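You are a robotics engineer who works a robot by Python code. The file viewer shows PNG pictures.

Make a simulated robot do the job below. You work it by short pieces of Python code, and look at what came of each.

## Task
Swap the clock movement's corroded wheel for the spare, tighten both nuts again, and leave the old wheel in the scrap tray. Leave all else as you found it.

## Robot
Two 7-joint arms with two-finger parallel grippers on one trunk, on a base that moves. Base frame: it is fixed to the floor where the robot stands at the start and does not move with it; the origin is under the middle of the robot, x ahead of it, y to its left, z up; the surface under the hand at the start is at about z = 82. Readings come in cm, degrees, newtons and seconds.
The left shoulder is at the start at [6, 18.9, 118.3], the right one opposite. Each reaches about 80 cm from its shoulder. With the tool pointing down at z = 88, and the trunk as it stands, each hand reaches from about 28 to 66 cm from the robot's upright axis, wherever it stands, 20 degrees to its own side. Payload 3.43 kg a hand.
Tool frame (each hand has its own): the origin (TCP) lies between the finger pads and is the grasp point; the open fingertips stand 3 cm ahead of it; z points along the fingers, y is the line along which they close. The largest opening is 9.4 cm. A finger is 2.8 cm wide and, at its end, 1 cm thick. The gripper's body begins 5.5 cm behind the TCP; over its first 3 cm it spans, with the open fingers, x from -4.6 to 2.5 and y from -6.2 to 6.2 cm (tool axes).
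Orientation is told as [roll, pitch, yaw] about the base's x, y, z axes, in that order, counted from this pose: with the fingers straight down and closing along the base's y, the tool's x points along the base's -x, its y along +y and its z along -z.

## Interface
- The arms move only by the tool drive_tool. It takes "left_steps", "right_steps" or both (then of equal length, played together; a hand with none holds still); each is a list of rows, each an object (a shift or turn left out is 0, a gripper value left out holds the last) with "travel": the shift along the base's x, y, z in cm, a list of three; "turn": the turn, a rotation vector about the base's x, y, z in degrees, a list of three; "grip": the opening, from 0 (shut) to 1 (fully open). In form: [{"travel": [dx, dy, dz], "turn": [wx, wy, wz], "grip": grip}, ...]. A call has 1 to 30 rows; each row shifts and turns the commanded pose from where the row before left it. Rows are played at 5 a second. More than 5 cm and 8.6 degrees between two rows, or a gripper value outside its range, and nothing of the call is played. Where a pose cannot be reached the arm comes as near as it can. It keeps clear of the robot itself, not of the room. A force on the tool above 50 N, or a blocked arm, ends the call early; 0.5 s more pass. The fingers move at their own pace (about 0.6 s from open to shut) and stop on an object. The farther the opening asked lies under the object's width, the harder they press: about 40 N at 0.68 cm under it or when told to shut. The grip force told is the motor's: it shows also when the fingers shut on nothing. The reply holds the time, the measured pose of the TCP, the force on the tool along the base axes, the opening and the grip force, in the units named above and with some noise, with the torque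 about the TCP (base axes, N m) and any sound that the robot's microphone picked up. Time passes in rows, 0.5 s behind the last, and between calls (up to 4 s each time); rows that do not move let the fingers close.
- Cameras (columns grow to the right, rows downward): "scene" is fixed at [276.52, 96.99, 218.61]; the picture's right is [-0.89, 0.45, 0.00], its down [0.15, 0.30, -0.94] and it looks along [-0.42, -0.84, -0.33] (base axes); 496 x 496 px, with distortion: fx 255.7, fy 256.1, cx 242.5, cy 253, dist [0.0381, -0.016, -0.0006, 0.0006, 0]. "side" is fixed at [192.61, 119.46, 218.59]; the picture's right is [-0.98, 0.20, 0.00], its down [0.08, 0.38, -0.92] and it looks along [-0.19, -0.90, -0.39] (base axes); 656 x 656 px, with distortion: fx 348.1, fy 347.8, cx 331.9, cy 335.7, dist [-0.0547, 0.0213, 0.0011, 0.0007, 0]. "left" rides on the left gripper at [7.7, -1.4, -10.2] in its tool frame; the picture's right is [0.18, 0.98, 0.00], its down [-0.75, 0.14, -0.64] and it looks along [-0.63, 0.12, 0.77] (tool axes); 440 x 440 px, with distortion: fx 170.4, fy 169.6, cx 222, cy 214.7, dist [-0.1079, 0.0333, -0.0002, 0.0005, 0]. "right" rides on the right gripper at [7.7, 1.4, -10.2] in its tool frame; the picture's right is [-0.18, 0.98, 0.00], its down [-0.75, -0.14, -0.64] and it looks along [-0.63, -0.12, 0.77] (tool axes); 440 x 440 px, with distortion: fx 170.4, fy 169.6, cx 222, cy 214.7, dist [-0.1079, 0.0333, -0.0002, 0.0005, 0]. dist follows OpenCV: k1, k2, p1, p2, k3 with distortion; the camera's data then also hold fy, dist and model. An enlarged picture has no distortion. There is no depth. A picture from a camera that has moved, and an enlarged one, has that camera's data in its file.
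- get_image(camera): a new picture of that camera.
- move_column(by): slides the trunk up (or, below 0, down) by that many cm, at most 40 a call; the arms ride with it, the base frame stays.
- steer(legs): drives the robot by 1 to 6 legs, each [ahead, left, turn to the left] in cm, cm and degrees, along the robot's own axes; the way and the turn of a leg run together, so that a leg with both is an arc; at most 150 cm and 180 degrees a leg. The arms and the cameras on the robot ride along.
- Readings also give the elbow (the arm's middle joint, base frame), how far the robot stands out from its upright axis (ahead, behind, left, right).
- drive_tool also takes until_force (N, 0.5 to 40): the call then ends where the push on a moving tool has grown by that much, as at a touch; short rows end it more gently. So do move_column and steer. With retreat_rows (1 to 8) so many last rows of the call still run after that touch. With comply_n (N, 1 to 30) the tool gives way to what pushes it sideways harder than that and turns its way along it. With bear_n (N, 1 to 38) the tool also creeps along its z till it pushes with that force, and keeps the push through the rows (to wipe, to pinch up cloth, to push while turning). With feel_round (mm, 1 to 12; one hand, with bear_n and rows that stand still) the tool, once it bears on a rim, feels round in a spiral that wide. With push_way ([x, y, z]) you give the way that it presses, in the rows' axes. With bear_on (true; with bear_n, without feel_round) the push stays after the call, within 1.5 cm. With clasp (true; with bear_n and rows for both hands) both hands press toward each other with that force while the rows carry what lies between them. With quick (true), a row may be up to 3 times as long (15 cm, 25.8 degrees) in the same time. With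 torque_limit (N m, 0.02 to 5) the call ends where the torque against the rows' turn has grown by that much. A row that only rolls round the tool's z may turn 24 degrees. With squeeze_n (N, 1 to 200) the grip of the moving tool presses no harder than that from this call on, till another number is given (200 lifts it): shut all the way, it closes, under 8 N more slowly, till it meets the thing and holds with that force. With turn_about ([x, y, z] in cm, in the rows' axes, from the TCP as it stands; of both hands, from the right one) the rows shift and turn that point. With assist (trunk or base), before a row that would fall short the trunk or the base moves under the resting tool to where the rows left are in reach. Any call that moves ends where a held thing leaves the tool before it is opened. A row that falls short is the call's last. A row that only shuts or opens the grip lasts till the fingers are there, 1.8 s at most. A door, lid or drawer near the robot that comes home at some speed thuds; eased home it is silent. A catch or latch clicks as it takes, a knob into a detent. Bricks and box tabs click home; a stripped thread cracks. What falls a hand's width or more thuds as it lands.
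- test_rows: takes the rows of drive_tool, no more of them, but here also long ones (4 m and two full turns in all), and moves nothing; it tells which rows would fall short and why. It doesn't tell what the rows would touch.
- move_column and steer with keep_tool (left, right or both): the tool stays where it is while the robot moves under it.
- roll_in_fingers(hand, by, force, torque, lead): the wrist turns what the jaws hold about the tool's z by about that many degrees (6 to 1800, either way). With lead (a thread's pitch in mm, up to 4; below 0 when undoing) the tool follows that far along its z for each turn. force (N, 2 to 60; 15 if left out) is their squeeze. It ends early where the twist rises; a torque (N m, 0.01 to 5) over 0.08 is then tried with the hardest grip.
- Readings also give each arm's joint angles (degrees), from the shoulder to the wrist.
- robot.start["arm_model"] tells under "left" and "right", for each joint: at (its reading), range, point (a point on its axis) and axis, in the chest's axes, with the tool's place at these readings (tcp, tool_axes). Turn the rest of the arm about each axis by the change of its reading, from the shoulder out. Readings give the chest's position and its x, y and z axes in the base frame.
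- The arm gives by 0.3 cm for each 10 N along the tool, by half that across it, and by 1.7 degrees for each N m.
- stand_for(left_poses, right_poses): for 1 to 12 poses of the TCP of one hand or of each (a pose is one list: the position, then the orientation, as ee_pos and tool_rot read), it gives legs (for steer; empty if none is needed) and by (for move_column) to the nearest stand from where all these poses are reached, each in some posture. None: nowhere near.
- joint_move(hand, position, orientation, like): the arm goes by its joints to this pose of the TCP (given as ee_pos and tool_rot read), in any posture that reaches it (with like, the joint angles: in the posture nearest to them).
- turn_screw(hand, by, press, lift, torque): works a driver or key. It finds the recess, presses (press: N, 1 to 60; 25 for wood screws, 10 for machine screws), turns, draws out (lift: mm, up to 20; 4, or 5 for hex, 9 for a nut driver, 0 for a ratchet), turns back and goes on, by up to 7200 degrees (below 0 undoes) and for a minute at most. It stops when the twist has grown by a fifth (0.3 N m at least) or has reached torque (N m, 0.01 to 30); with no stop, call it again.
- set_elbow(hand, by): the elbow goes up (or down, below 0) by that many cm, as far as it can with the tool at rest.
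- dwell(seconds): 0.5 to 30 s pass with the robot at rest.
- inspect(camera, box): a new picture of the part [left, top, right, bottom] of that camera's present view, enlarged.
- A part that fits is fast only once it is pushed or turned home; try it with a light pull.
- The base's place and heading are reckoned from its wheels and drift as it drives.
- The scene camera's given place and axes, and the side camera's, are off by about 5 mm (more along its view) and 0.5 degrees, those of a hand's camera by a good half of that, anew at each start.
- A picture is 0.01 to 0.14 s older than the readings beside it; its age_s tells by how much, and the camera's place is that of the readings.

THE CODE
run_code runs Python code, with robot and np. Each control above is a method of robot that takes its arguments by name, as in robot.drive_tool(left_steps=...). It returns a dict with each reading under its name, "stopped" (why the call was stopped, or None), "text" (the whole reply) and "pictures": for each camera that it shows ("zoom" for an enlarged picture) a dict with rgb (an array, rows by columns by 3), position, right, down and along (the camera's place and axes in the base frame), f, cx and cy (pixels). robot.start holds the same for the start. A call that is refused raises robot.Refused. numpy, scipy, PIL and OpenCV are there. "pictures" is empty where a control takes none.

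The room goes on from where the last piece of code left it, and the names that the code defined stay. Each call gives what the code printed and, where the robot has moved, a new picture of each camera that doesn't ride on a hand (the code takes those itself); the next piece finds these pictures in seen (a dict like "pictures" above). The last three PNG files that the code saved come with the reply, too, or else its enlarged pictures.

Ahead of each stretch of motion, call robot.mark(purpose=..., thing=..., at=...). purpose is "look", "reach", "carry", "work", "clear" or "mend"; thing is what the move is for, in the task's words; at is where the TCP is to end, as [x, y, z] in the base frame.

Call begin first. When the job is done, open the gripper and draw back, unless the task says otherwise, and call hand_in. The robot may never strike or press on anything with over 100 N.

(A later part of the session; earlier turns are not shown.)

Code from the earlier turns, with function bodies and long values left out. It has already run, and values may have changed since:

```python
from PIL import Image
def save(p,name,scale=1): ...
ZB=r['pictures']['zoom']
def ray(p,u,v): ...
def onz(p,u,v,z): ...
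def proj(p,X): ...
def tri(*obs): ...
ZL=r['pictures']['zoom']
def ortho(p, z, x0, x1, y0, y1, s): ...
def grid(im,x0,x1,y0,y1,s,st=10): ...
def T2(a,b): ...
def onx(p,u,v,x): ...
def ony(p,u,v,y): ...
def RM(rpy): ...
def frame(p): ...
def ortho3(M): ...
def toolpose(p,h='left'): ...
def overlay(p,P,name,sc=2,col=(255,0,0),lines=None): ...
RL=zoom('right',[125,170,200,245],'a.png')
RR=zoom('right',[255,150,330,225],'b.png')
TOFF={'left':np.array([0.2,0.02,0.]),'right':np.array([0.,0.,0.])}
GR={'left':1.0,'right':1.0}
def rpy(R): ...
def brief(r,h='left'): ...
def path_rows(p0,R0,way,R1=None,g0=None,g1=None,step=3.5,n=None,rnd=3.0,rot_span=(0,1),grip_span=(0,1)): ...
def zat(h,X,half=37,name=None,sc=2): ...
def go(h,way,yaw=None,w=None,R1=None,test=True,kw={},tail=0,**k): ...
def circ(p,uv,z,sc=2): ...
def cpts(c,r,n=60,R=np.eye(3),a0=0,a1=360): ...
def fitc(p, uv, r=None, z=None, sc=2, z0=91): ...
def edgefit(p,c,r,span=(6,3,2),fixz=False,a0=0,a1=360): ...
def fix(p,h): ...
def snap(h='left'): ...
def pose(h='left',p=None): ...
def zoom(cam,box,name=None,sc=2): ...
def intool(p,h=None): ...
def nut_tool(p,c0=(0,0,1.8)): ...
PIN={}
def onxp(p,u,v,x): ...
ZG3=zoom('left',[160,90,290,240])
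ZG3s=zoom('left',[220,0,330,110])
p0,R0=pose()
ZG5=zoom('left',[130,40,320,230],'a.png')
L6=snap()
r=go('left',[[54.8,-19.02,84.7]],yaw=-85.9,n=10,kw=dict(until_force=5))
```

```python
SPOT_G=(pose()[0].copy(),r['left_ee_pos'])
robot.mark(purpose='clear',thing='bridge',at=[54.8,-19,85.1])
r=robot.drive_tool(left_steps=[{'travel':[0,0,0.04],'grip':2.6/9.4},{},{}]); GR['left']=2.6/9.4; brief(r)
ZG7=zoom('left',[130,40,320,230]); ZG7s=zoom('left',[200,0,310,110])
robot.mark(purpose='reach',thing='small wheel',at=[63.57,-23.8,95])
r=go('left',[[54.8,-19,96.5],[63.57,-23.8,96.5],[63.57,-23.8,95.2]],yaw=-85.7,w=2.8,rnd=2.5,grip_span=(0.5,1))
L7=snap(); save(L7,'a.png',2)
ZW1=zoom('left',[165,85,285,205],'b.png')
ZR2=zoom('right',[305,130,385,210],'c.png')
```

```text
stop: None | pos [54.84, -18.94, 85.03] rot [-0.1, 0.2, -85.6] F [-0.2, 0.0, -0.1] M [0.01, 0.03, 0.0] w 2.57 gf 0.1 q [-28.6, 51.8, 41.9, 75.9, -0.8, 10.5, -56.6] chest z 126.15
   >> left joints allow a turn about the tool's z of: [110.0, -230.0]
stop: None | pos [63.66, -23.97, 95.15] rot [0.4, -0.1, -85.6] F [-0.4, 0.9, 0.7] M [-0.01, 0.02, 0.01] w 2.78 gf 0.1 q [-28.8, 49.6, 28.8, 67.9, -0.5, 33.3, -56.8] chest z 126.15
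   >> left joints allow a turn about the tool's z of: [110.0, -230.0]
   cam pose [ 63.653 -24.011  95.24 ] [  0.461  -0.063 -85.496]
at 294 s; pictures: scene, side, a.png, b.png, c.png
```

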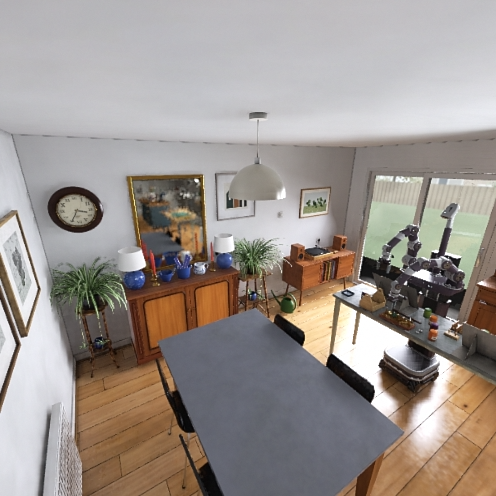

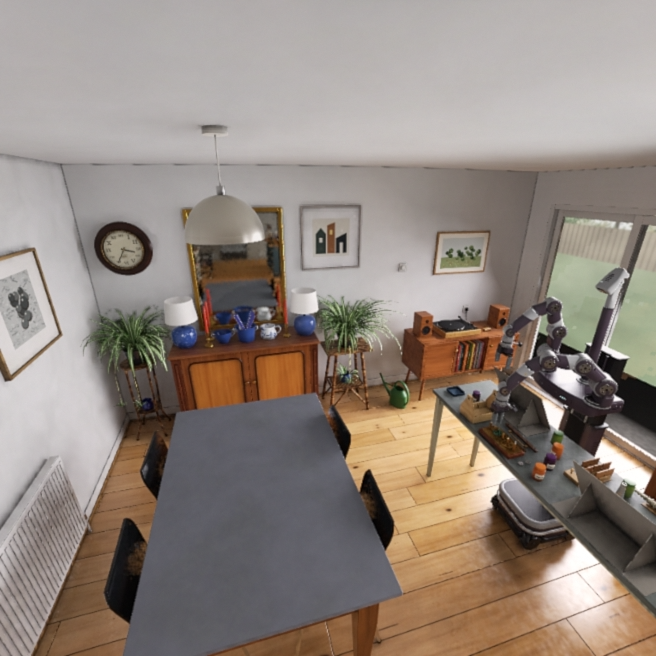

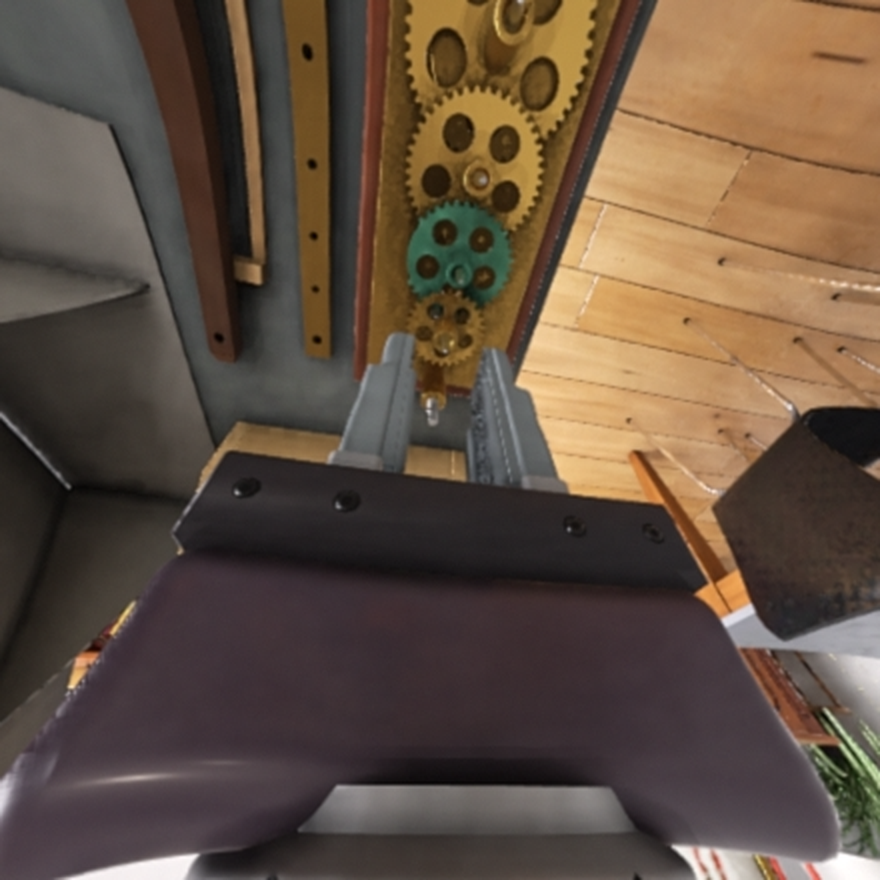

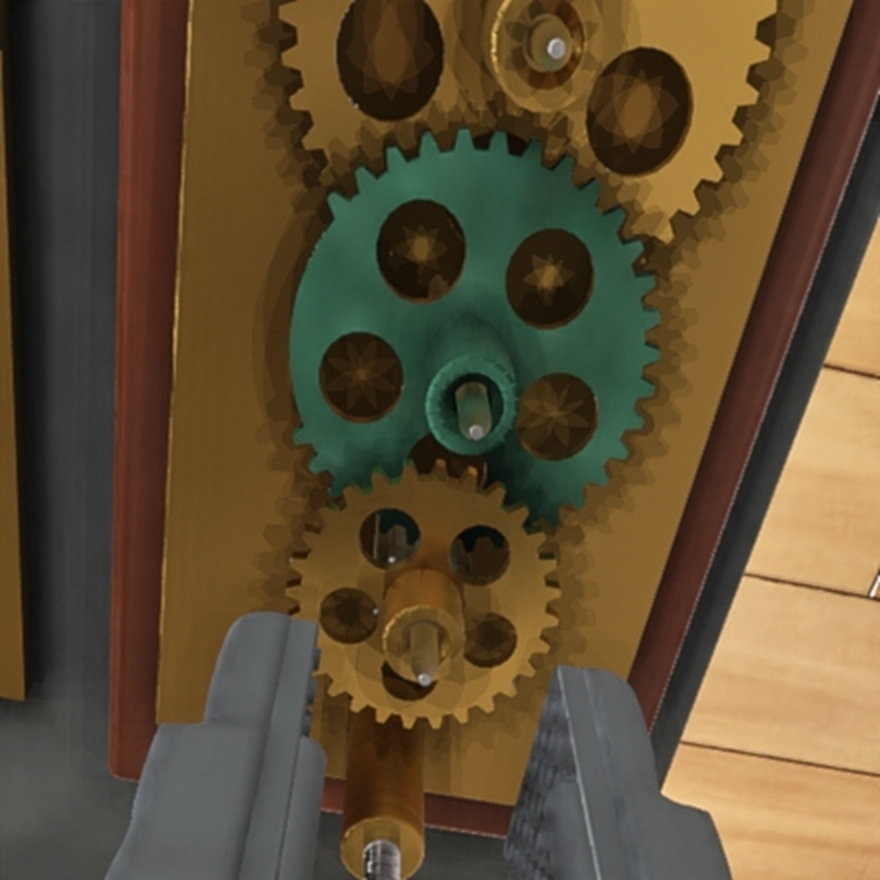

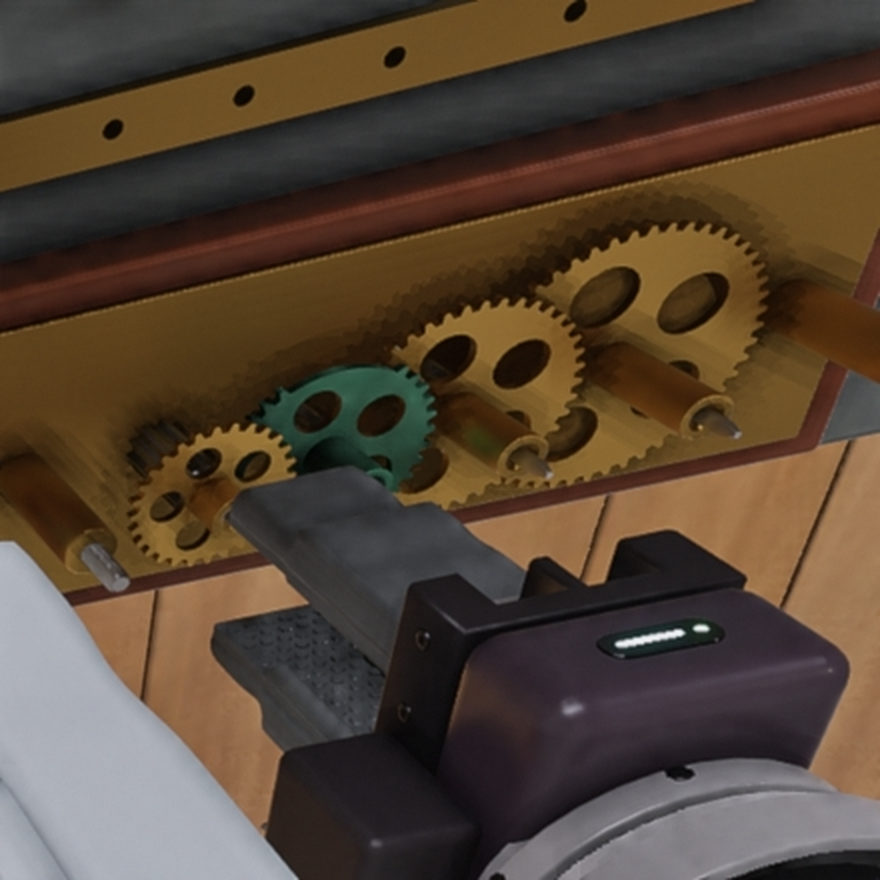

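```python
for z in (90.4,90.5,90.6,90.7):
    P=[onz(ZW1,u/2,v/2,z) for u,v in ((555,48),(476,432),(425,680))]; print(z,P,np.linalg.norm(P[0]-P[2]))
print(np.linalg.norm(PIN['p2']-PIN['p4']))
def onaxis(p,u,v,xy,sc=2):
    o,d=ray(p,u/sc,v/sc); t=(np.array(xy[:2])-o[:2])@d[:2]/(d[:2]@d[:2]); X=o+t*d; return X,np.linalg.norm(X[:2]-xy[:2])
P4=onz(ZW1,425/2,680/2,90.55); P3=onz(ZW1,476/2,432/2,90.55)
print('hub4',onaxis(ZW1,424,643,P4),'hub3',onaxis(ZW1,471,404,P3))
for z in (87.2,87.6,88): print(z,circ(ZW1,[(289,592),(560,600),(440,460),(420,729),(320,690),(520,695),(525,510),(322,505)],z))
for z in (86.4,86.8,87.2): print(z,circ(ZW1,[(660,315),(465,129),(500,131),(295,437),(310,468),(583,511),(640,430),(620,208)],z))
print(circ(ZW1,[(425,400),(517,405),(472,354),(470,455)],89.5))
print('post',onz(ZW1,382/2,848/2,89.9))
```

```text
90.4 [array([ 63.212, -16.835,  90.4  ]), array([ 63.521, -20.637,  90.4  ]), array([ 63.798, -24.037,  90.4  ])] 7.226582826829601
90.5 [array([ 63.201, -16.833,  90.5  ]), array([ 63.508, -20.611,  90.5  ]), array([ 63.783, -23.988,  90.5  ])] 7.178470532703964
90.6 [array([ 63.19 , -16.832,  90.6  ]), array([ 63.495, -20.584,  90.6  ]), array([ 63.768, -23.939,  90.6  ])] 7.130358238578329
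90.7 [array([ 63.179, -16.831,  90.7  ]), array([ 63.482, -20.558,  90.7  ]), array([ 63.754, -23.89 ,  90.7  ])] 7.082245944452681
7.007108920681676
hub4 (array([ 63.775, -23.964,  89.375]), np.float64(0.00042065029902497563)) hub3 (array([ 63.493, -20.602,  89.342]), np.float64(0.00971575206291903))
87.2 (array([ 63.894, -24.346]), np.float64(2.290846620366558), np.float64(0.04792040539405318))
87.6 (array([ 63.844, -24.177]), np.float64(2.240554276978812), np.float64(0.04686837970981898))
88 (array([ 63.793, -24.008]), np.float64(2.190261933593978), np.float64(0.04581635402559073))
86.4 (array([ 63.637, -20.796]), np.float64(2.901160739372001), np.float64(0.019581776829363115))
86.8 (array([ 63.594, -20.709]), np.float64(2.840148670288202), np.float64(0.019169967616419828))
87.2 (array([ 63.551, -20.622]), np.float64(2.77913660120384), np.float64(0.018758158403476773))
(array([ 63.478, -20.586]), np.float64(0.6043937548220193), np.float64(0.007580786271753394))
post [ 63.986 -27.369  89.9  ]
at 294 s; pictures: none, as the robot has not moved
```

```python
r=go('left',[[63.745,-23.86,91.55]],yaw=-85.7,w=2.2,n=5)
ZW2=zoom('left',[180,125,280,225],'a.png')
ZR3=zoom('right',[305,130,385,210],'b.png')
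```

```text
stop: None | pos [63.59, -23.73, 91.41] rot [-0.1, 0.2, -86.0] F [0.7, 0.4, 0.4] M [-0.05, 0.0, -0.01] w 2.17 gf 0.1 q [-28.6, 55.8, 28.7, 64.0, -0.1, 31.5, -57.7] chest z 126.15
   >> left joints allow a turn about the tool's z of: [110.0, -230.0]
   cam pose [ 63.479 -23.854  91.424] [ -0.031   0.04  -85.916]
at 295 s; pictures: scene, side, a.png, b.png
```

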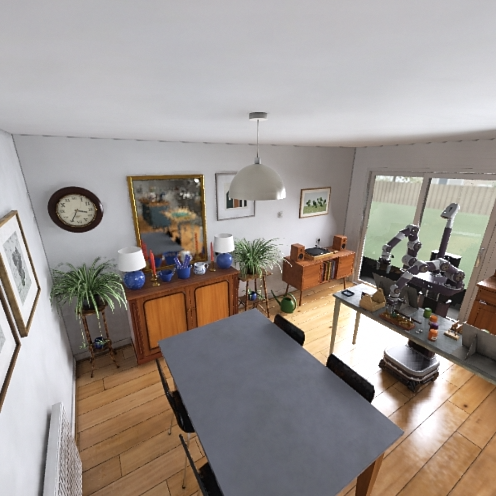

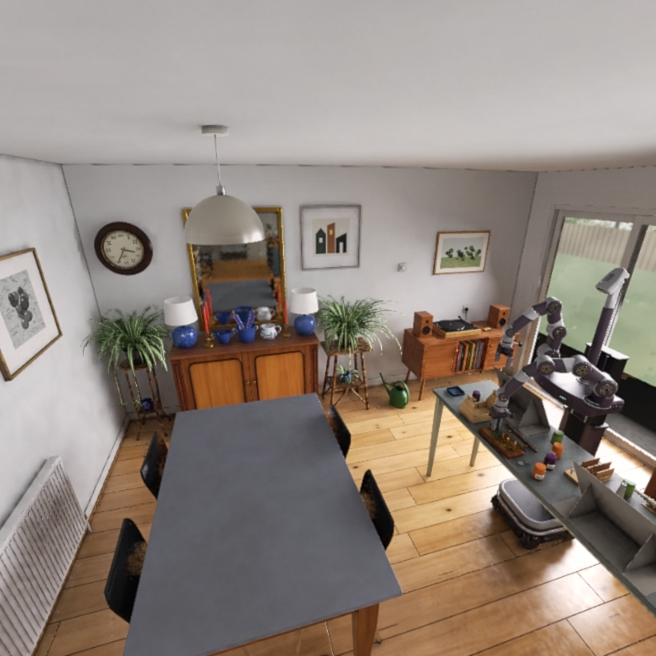

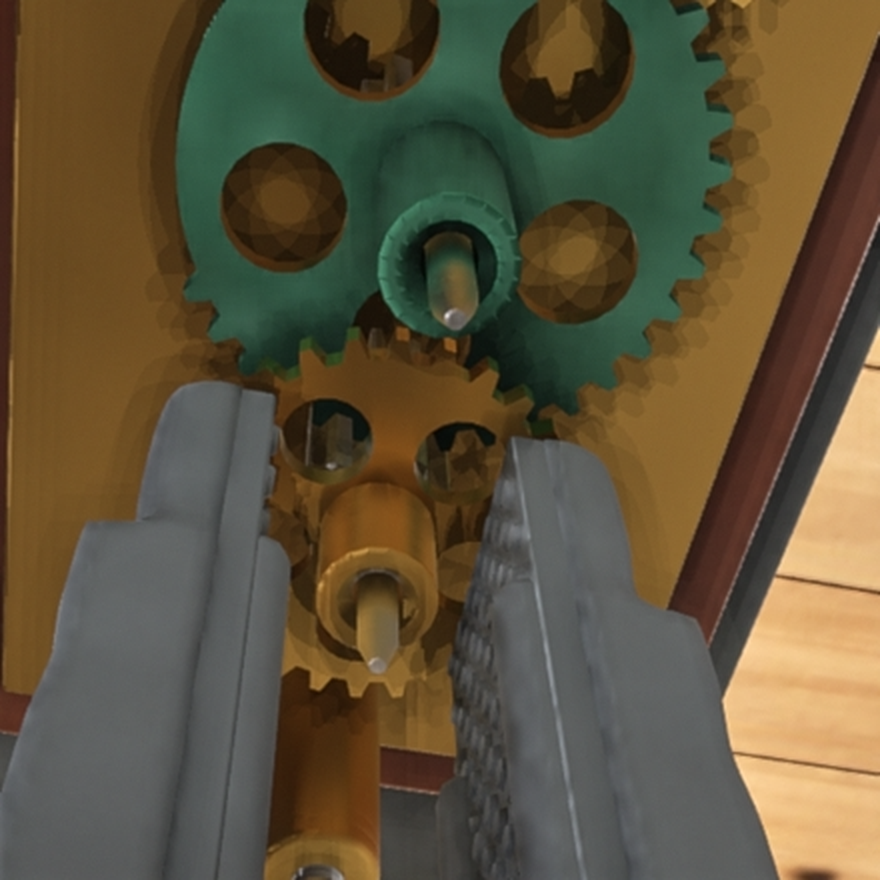

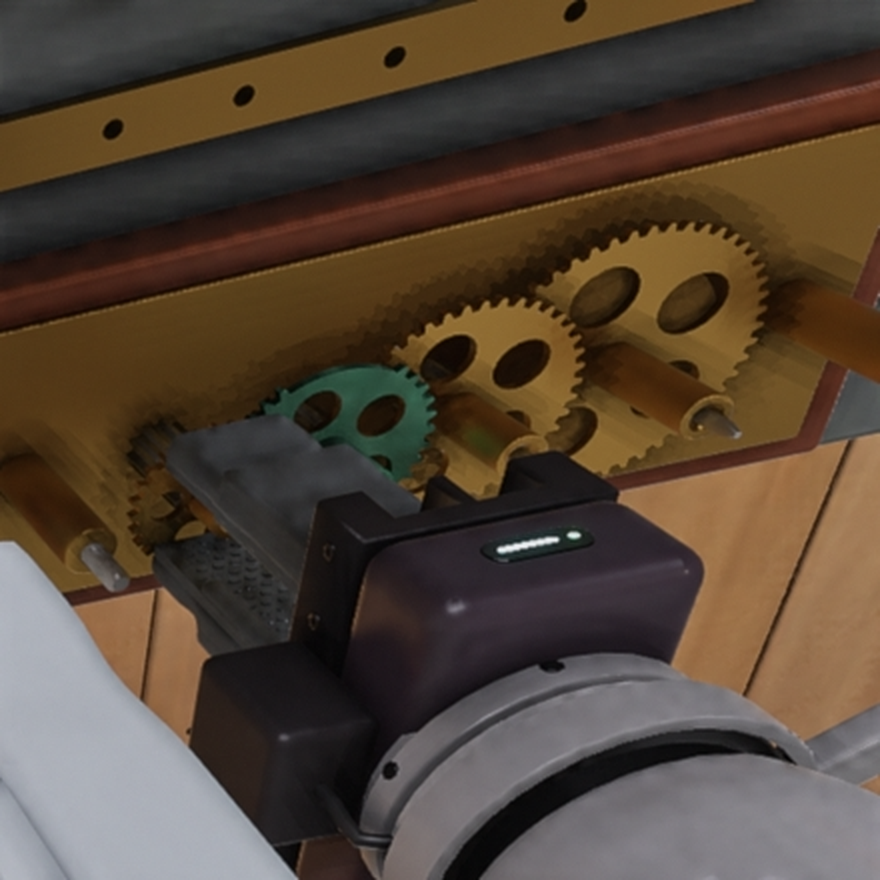

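```python
q=intool(ZW2)
for z in (0.5,0.7,0.9):
    P=[onz(q,u/2,v/2,z) for u,v in ((454,319),(376,665))]; print(z,P,np.linalg.norm(P[0]-P[1]),'hub',onaxis(q,378,600,P[1])[0],onaxis(q,450,263,P[0])[0])
for z in (2.9,3.1,3.3): print(z,circ(q,[(403,325),(358,697),(322,689),(397,695),(497,358),(306,338),(530,390)],z))
print(circ(q,[(380,258),(520,268),(452,192),(447,335)],1.9))
```

```text
0.5 [array([3.401, 0.02 , 0.5  ]), array([0.145, 0.033, 0.5  ])] 3.255549195300596 hub [0.15  0.056 1.589] [3.408 0.039 1.675]
0.7 [array([3.325, 0.046, 0.7  ]), array([0.008, 0.06 , 0.7  ])] 3.3164005821286437 hub [0.013 0.083 1.809] [3.332 0.066 1.897]
0.9 [array([3.248, 0.073, 0.9  ]), array([-0.129,  0.087,  0.9  ])] 3.377251968956693 hub [-0.124  0.111  2.029] [3.256 0.093 2.119]
2.9 (array([0.184, 0.029]), np.float64(2.142115639546746), np.float64(0.017957316585416525))
3.1 (array([0.073, 0.05 ]), np.float64(2.1748196951123475), np.float64(0.018231474090537377))
3.3 (array([-0.039,  0.072]), np.float64(2.2075237506779457), np.float64(0.018505631595658177))
(array([3.308, 0.07 ]), np.float64(0.595674625560502), np.float64(0.004227105021028836))
at 295 s; pictures: none, as the robot has not moved
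```

```python
r=robot.drive_tool(left_steps=[{'travel':[0.05,0.03,0],'grip':0.0},{},{},{}]); GR['left']=0; brief(r)
ZW3=zoom('left',[180,125,280,225],'a.png'); W4_0=(pose()[0].copy(),pose()[1].copy(),r['left_ee_pos'],r['left_joint angles'])
robot.mark(purpose='carry',thing='small wheel',at=[63.6,-23.8,99.4])
r=robot.drive_tool(left_steps=[{'travel':[0,0,d]} for d in [0.2,0.35]+[0.5]*14+[0.3]],until_force=8); brief(r)
ZW4=zoom('left',[180,105,280,205],'b.png')
ZR4=zoom('right',[305,130,395,220],'c.png')
```

```text
stop: None | pos [63.64, -23.69, 91.43] rot [-0.1, 0.2, -86.0] F [0.7, 0.5, -0.5] M [0.01, -0.01, 0.01] w 1.09 gf 39.5 q [-28.5, 55.8, 28.6, 64.0, -0.1, 31.6, -57.8] chest z 126.15
   >> left joints allow a turn about the tool's z of: [110.0, -230.0]
stop: None | pos [63.75, -23.76, 99.51] rot [0.0, 0.2, -86.0] F [1.1, 0.5, -1.9] M [0.01, -0.03, 0.01] w 1.09 gf 39.8 q [-28.4, 44.0, 27.7, 70.8, -0.1, 37.5, -57.8] chest z 126.15
   >> left joints allow a turn about the tool's z of: [110.0, -230.0]
at 300 s; pictures: scene, side, a.png, b.png, c.png
```

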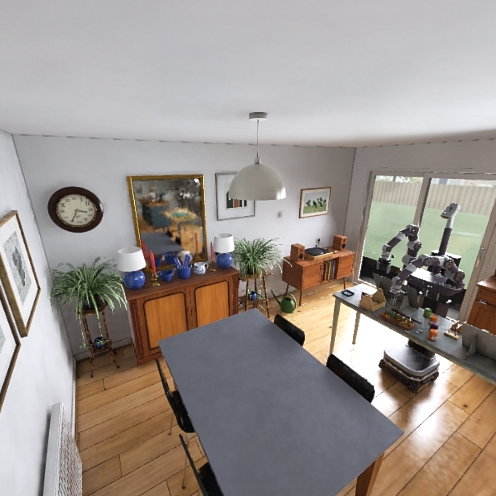

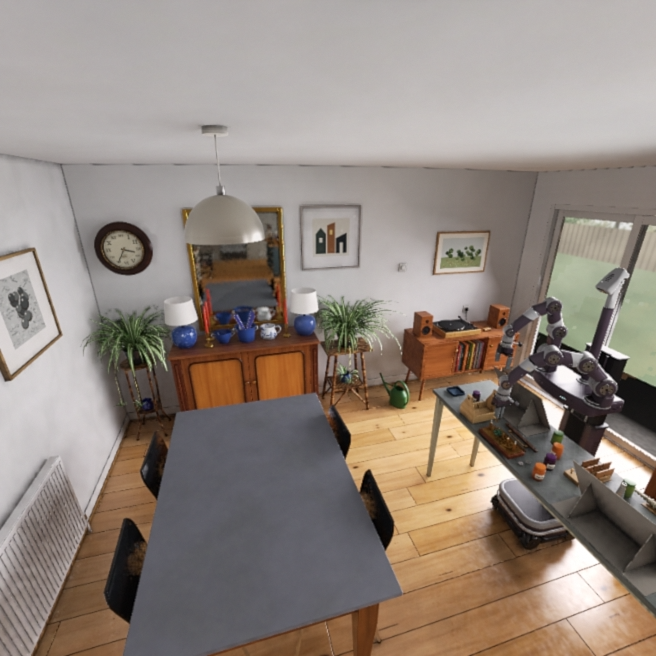

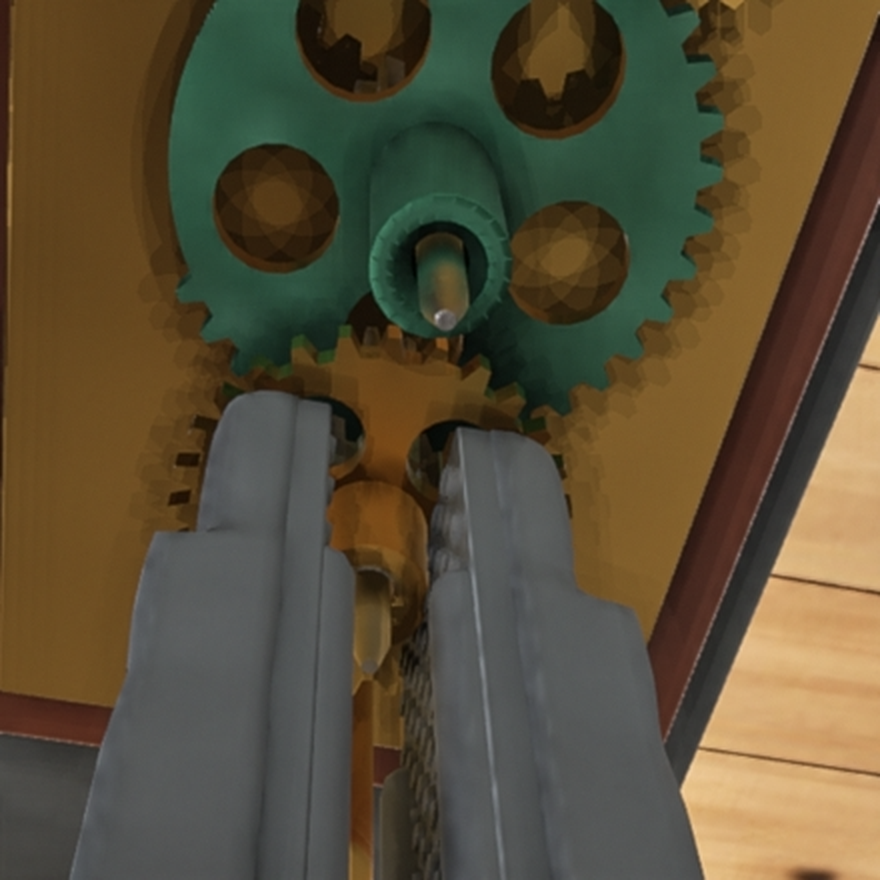

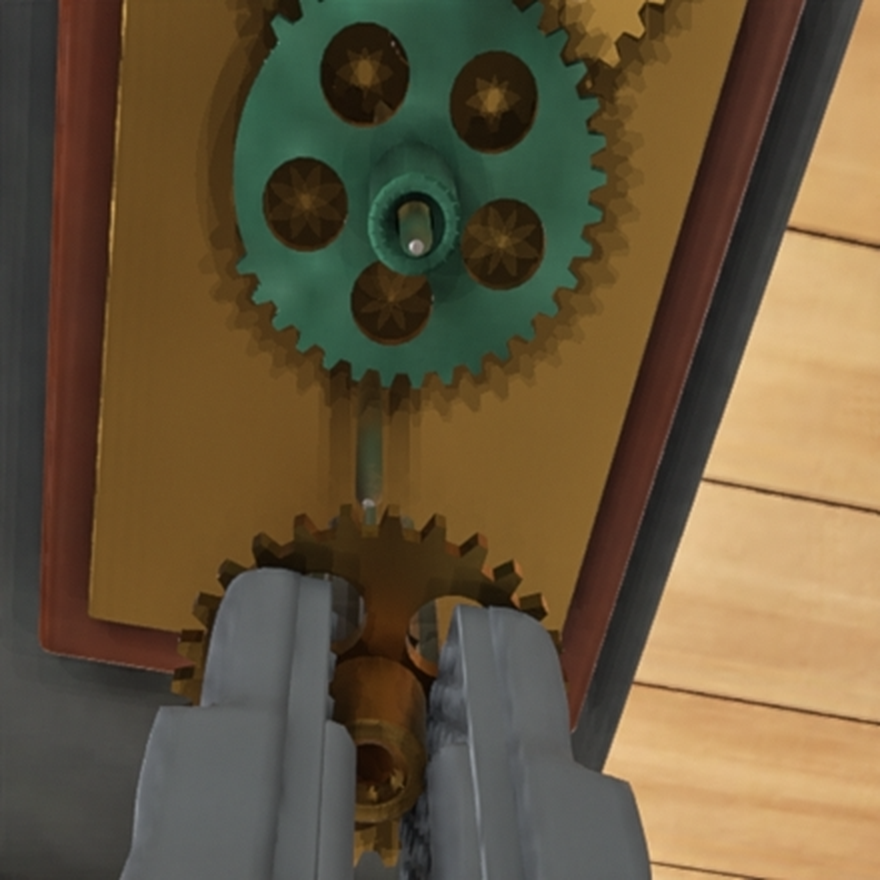

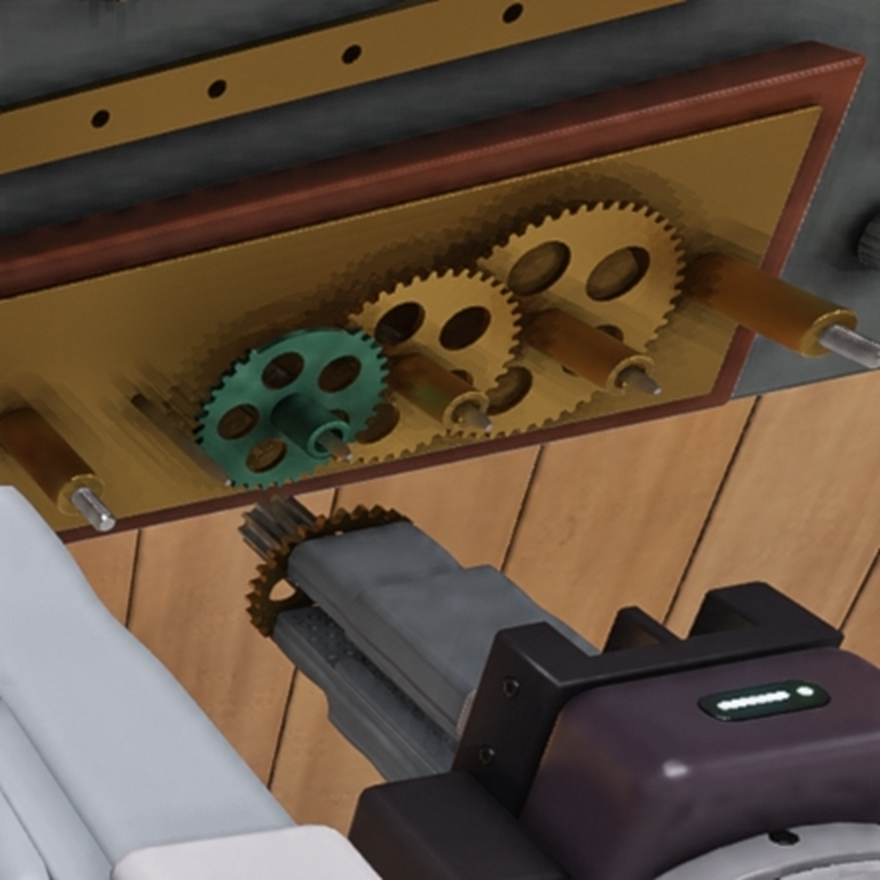

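```python
C=np.array([onz(intool(dict(p),'right'),u/2,v/2,3) for p,u,v in ((RL,523,162),(RL,640,428),(RR,241,191),(RR,235,502))]); print(C,C.mean(0))
gap=C[2:,1].mean()-C[:2,1].mean(); zt=-10.2+13.2*9.64/gap; print(gap,zt)
C=np.array([onz(intool(dict(p),'right'),u/2,v/2,zt) for p,u,v in ((RL,523,162),(RL,640,428),(RR,241,191),(RR,235,502))]); print(C.mean(0))
TOFF['right']=C.mean(0)-[0,0,3]; print(TOFF)
def go2(L,R_,n,kw={}):
    rows={}
    for h,a in (('left',L),('right',R_)):
        a=dict(a); p0,R0=pose(h); w=a.pop('w',None); yaw=a.pop('yaw',None); way=a.pop('way'); lead=a.pop('lead',0); trail=a.pop('trail',0)
        g1=None if w is None else w/9.4
        rows[h+'_steps']=[{}]*lead+path_rows(p0,R0,way,None if yaw is None else RM([0,0,yaw]),GR[h],g1,n=n-lead-trail,**a)+[{}]*trail
        a['g1']=g1; (L if h=='left' else R_)['_g']=g1
    t=robot.test_rows(**rows)['text']
    if 'every row is in reach' not in t or 'short' in t: print(t); raise RuntimeError('reach')
    r=robot.drive_tool(**rows,**kw)
    for h,a in (('left',L),('right',R_)):
        if a['_g'] is not None: GR[h]=a['_g']
        brief(r,h); p,R=pose(h); print('   cam pose',p,rpy(R))
    return r
robot.mark(purpose='carry',thing='small wheel',at=[40.4,30.2,97.5])
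r=go2(dict(way=[[62,-20,102],[47,8,102],[40.4,30.2,101],[40.4,30.2,97.5]],yaw=4,rnd=5),
      dict(way=[[60,-30,110],[63.35,-20.5,101],[63.35,-20.5,95.5]],yaw=4,w=2.6,lead=8,rnd=4),24)
L8=snap(); save(L8,'a.png',2)
ZP1=zoom('left',[170,90,290,210],'b.png')
ZO1=zoom('right',[165,110,265,210],'c.png')
```

```text
[[ 1.333 -4.584  3.   ]
 [-1.319 -4.582  3.   ]
 [ 1.359  4.745  3.   ]
 [-1.383  4.753  3.   ]] [-0.003  0.083  3.   ]
9.332250504140205 3.4352962175144235
[-0.257  0.04   3.435]
{'left': array([0.22, 0.  , 0.  ]), 'right': array([-0.257,  0.04 ,  0.435])}
stop: None | pos [40.34, 30.49, 97.47] rot [-0.1, -0.1, 3.6] F [-0.6, 0.6, -1.1] M [-0.01, -0.02, 0.01] w 1.09 gf 39.4 q [60.8, 30.0, 39.3, 90.6, 0.5, 20.0, -58.0] chest z 126.16
   >> left joints allow a turn about the tool's z of: [110.0, -230.0]
   >> right joints allow a turn about the tool's z of: [150.0, -190.0]
   cam pose [40.452 30.471 97.418] [-0.043 -0.217  3.717]
stop: None | pos [63.33, -20.05, 95.67] rot [-0.1, 0.1, 3.7] F [-0.4, 0.2, 0.6] M [0.03, -0.01, -0.01] w 2.62 gf 0.0 q [-25.2, 51.6, 18.6, 80.7, 0.0, 29.1, 21.8] chest z 126.16
   >> left joints allow a turn about the tool's z of: [110.0, -230.0]
   >> right joints allow a turn about the tool's z of: [150.0, -190.0]
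   cam pose [ 63.322 -20.207  95.657] [-0.212  0.135  3.646]
at 306 s; pictures: scene, side, a.png, b.png, c.png
```

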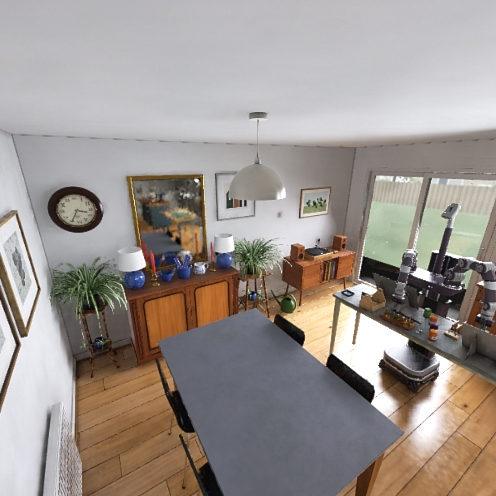

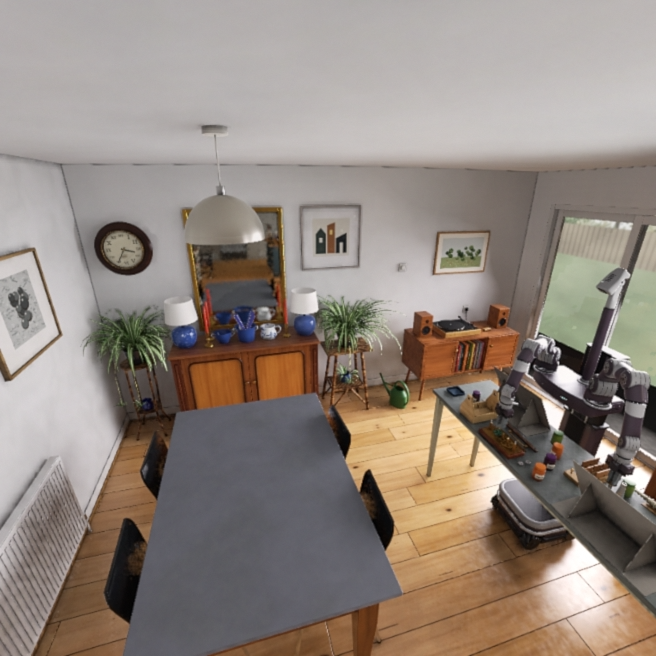

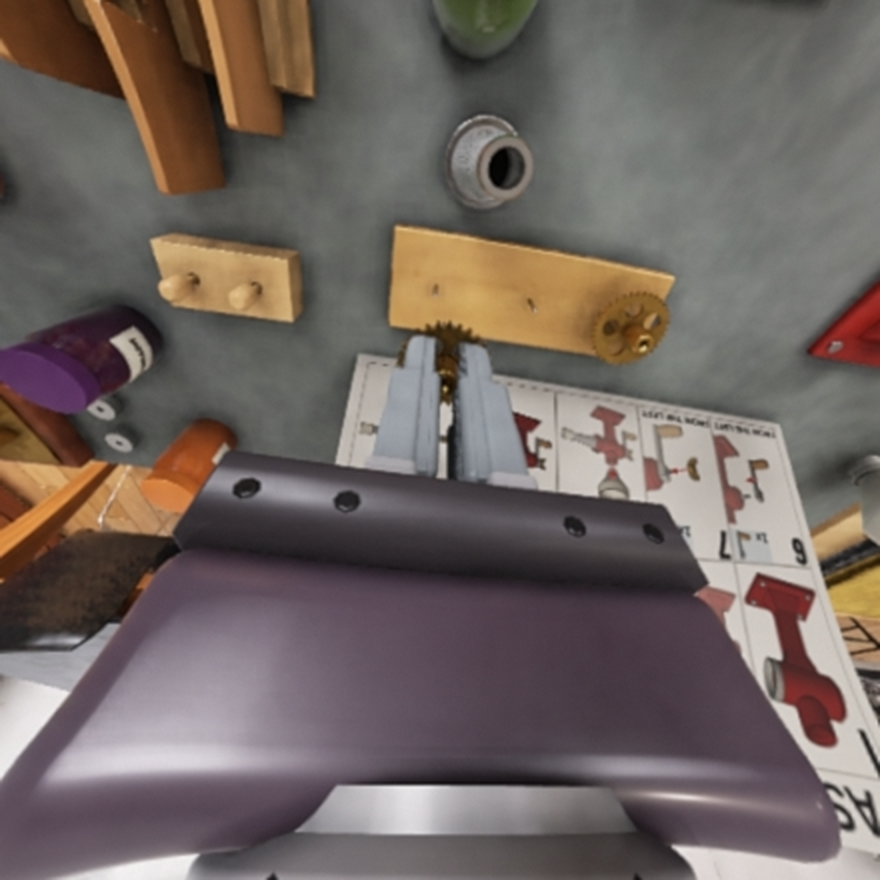

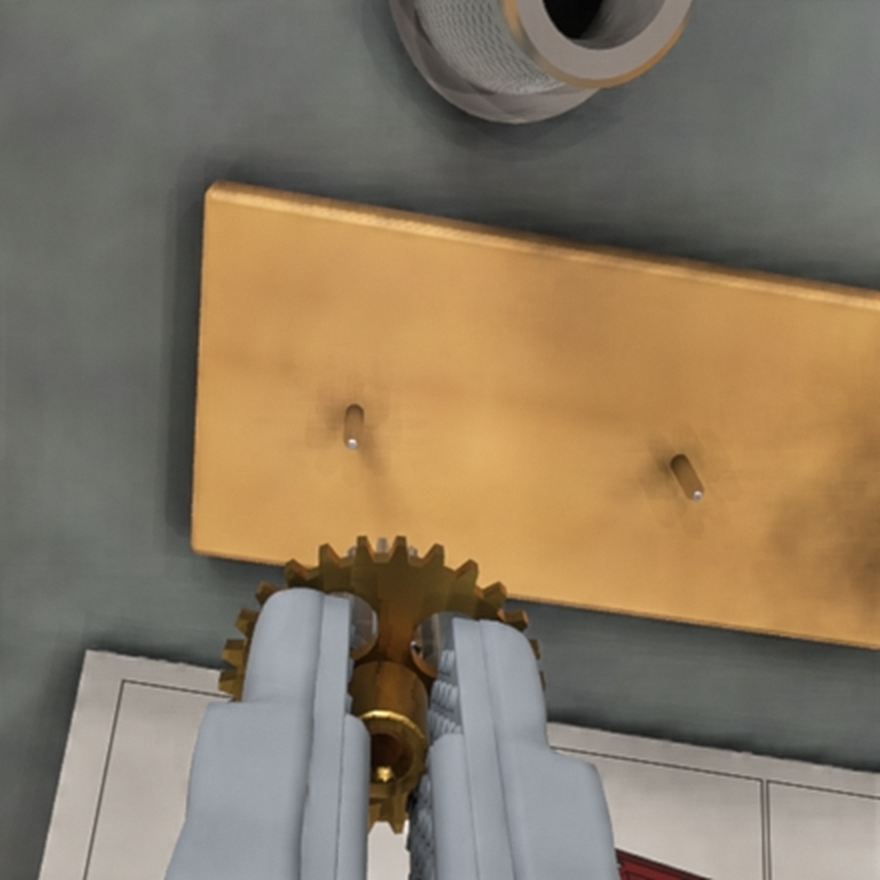

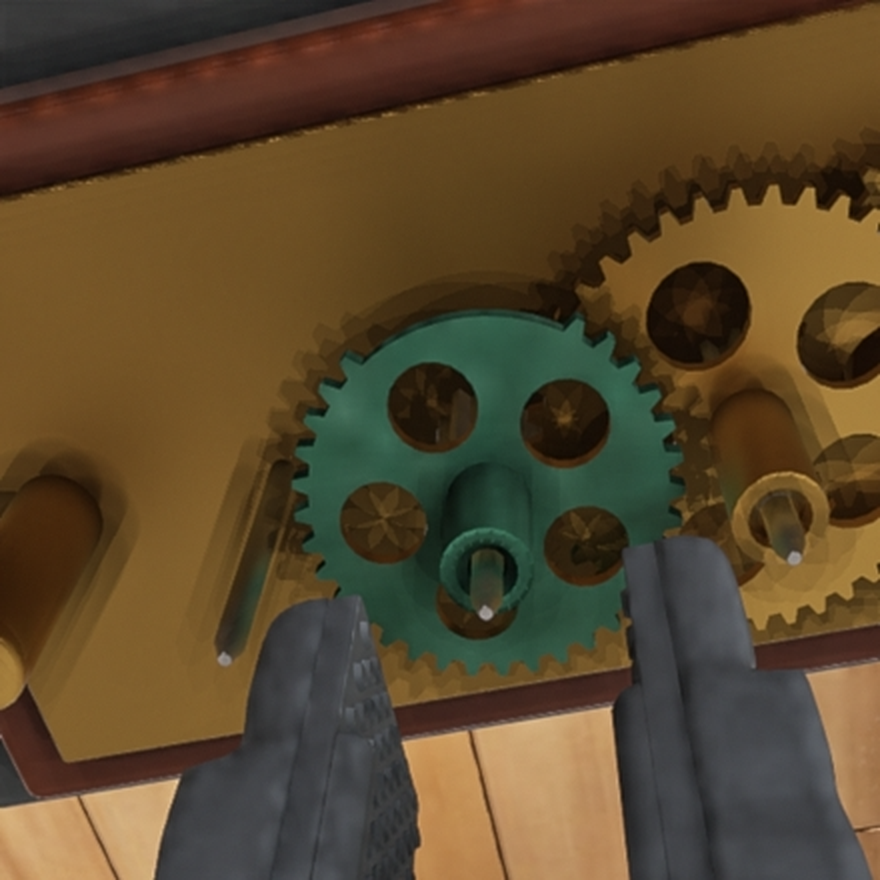

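```python
ZP2=zoom('left',[280,125,354,199],'a.png')
ZP3=zoom('left',[185,105,275,195],'b.png')
ZBf=fix(ZB,'left'); ZLf=fix(ZL,'left')
for k,uv in (('p4',(235,525)),('p3',(329,534)),('p2',(432,544))): print(k,PIN[k]-onz(ZLf,uv[0]/2,uv[1]/2,90.55))
def sh(p,d):
    q=dict(p); q['position']=p['position']+np.array(d); return q
for d in ([0,0,0],[-0.3,0.45,0]):
    Q=sh(ZBf,d)
    print(tri((ZP1,352/2,443/2),(Q,578/2,390/2)),tri((ZP1,355/2,412/2),(Q,540/2,387/2)),tri((ZP1,697/2,495/2),(Q,738/2,407/2)),tri((ZP1,679/2,462/2),(Q,690/2,404/2)))
X=onz(ZBf,405/2,468/2,82.0); print('corner',X,onaxis(ZBf,418,472,X))
for z in (83,83.2,83.5):
    b=onz(ZP1,355/2,412/2,z); b2=onz(ZP1,679/2,462/2,z); print(z,b,onaxis(ZP1,352,443,b),b2,onaxis(ZP1,697,495,b2))
qr=intool(ZO1)
for z in (4.7,4.9,5.1,5.3):
    P=[onz(qr,u/2,v/2,z) for u,v in ((794,558),(486,613),(224,659))]; print(z,P,np.linalg.norm(P[0]-P[2]))
```

```text
p4 [-0.297  0.405 -0.061]
p3 [-0.342  0.44  -0.038]
p2 [-0.36   0.486 -0.062]
(array([40.615, 29.921, 84.482]), [0.08654920986573532, 0.08654920986573253]) (array([40.621, 29.945, 82.543]), [0.08888505333962854, 0.08888505333961537]) (array([39.894, 36.848, 84.487]), [0.08842184081494207, 0.08842184081495649]) (array([39.928, 36.895, 82.48 ]), [0.09439340457477892, 0.09439340457477108])
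(array([40.399, 29.875, 85.065]), [0.058118391287367, 0.05811839128738173]) (array([40.407, 29.898, 83.163]), [0.058441902829264245, 0.05844190282926656]) (array([39.689, 36.61 , 85.126]), [0.06961942075157598, 0.06961942075157974]) (array([39.725, 36.661, 83.157]), [0.07268523047737654, 0.0726852304773551])
corner [44.404 26.821 82.   ] (array([44.423, 26.821, 82.951]), np.float64(0.018782174606990314))
83 [40.4   29.881 83.   ] (array([40.404, 29.859, 84.881]), np.float64(0.021961068984829957)) [39.701 36.671 83.   ] (array([39.706, 36.667, 84.851]), np.float64(0.006696352373845583))
83.2 [40.341 29.87  83.2  ] (array([40.344, 29.849, 85.066]), np.float64(0.02178245716233311)) [39.647 36.605 83.2  ] (array([39.652, 36.601, 85.035]), np.float64(0.006641890193398411))
83.5 [40.251 29.854 83.5  ] (array([40.254, 29.833, 85.343]), np.float64(0.02151453942858494)) [39.566 36.507 83.5  ] (array([39.571, 36.502, 85.313]), np.float64(0.006560196922752661))
4.7 [array([0.094, 3.343, 4.7  ]), array([ 0.058, -0.318,  4.7  ]), array([ 0.037, -3.592,  4.7  ])] 6.934765197531759
4.9 [array([-0.008,  3.369,  4.9  ]), array([-0.045, -0.34 ,  4.9  ]), array([-0.066, -3.656,  4.9  ])] 7.025207078786216
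5.1 [array([-0.111,  3.395,  5.1  ]), array([-0.148, -0.362,  5.1  ]), array([-0.17 , -3.721,  5.1  ])] 7.115648960040672
5.3 [array([-0.213,  3.421,  5.3  ]), array([-0.251, -0.384,  5.3  ]), array([-0.273, -3.785,  5.3  ])] 7.2060908412951274
at 306 s; pictures: a.png, b.png
```

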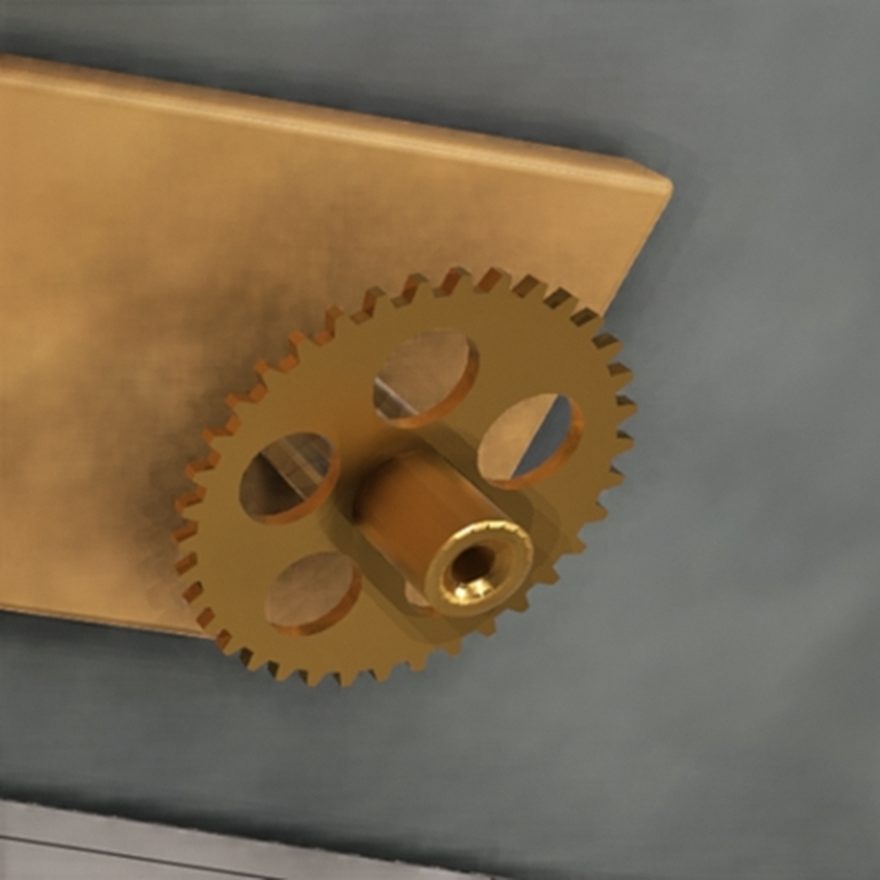

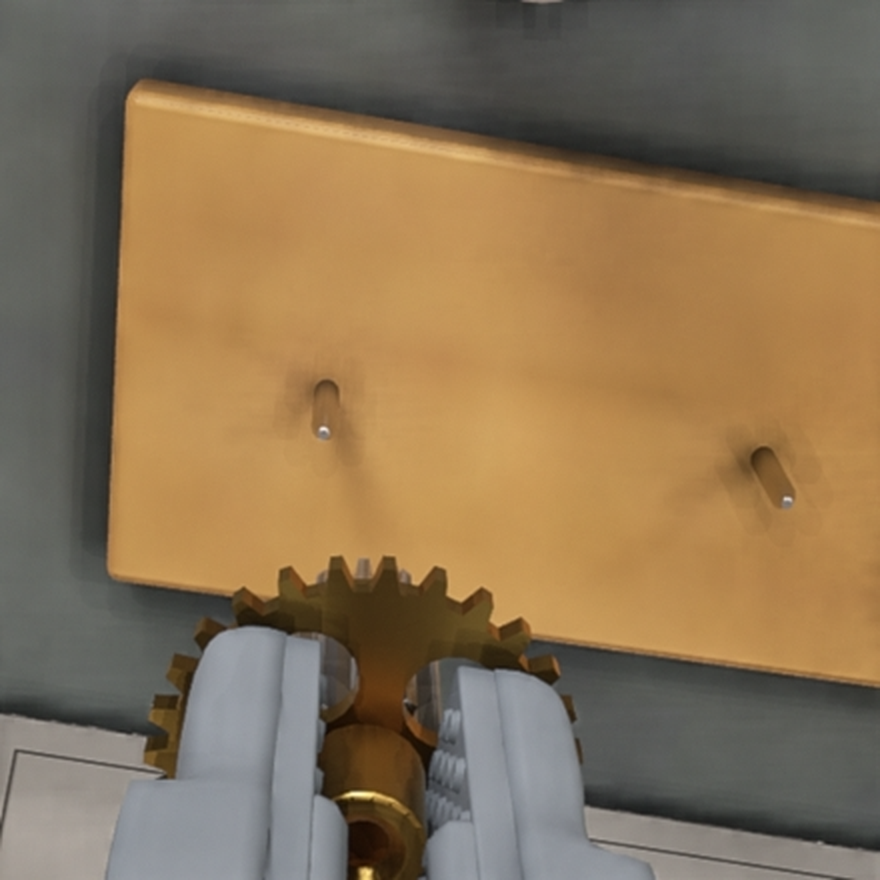

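```python
sp=[(637,407),(176,570),(502,272),(345,686),(175,538),(622,343),(252,670),(420,669),(584,548),(243,403),(376,293)]
c,rr,e=fitc(ZP2,sp,r=2.72,z0=86); print(c,rr,e,onaxis(ZP2,479,567,c)); SPARE=c
pr,Rr=pose('right'); tgt=pr+Rr@np.array([-0.07,-0.345,4.95]); print(tgt)
robot.mark(purpose='carry',thing='small wheel',at=[40.4,29.86,89.7])
r=go2(dict(way=[[40.4,29.86,92.6]],yaw=4),dict(way=[[tgt[0],tgt[1],tgt[2]+2.5],[tgt[0],tgt[1],tgt[2]+0.15]],yaw=4,w=2.2),5)
ZP4=zoom('left',[185,115,295,225],'a.png')
ZO2=zoom('right',[165,125,265,225],'b.png')
```

```text
[38.953 43.363 85.866] 2.7199999673128676 0.03066176823261245 (array([38.933, 43.37 , 87.944]), np.float64(0.02093709856068539))
[ 63.403 -20.565  90.708]
stop: None | pos [40.36, 29.76, 92.73] rot [-0.3, 0.0, 4.3] F [0.3, 0.9, -0.1] M [0.01, 0.03, 0.02] w 1.09 gf 39.5 q [60.4, 37.2, 41.6, 86.6, 0.5, 14.7, -57.1] chest z 126.16
   >> left joints allow a turn about the tool's z of: [110.0, -220.0]
   >> right joints allow a turn about the tool's z of: [150.0, -190.0]
   cam pose [40.366 29.689 92.617] [-0.282 -0.03   4.19 ]
stop: None | pos [63.49, -20.54, 90.9] rot [-0.2, 0.0, 4.4] F [-0.4, 0.0, 0.5] M [0.01, -0.03, 0.02] w 2.17 gf 0.0 q [-24.7, 58.6, 19.6, 76.2, 0.0, 25.5, 20.7] chest z 126.16
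   >> left joints allow a turn about the tool's z of: [110.0, -220.0]
   >> right joints allow a turn about the tool's z of: [150.0, -190.0]
   cam pose [ 63.324 -20.7    90.863] [-0.043  0.057  4.354]
at 308 s; pictures: scene, side, a.png, b.png
```

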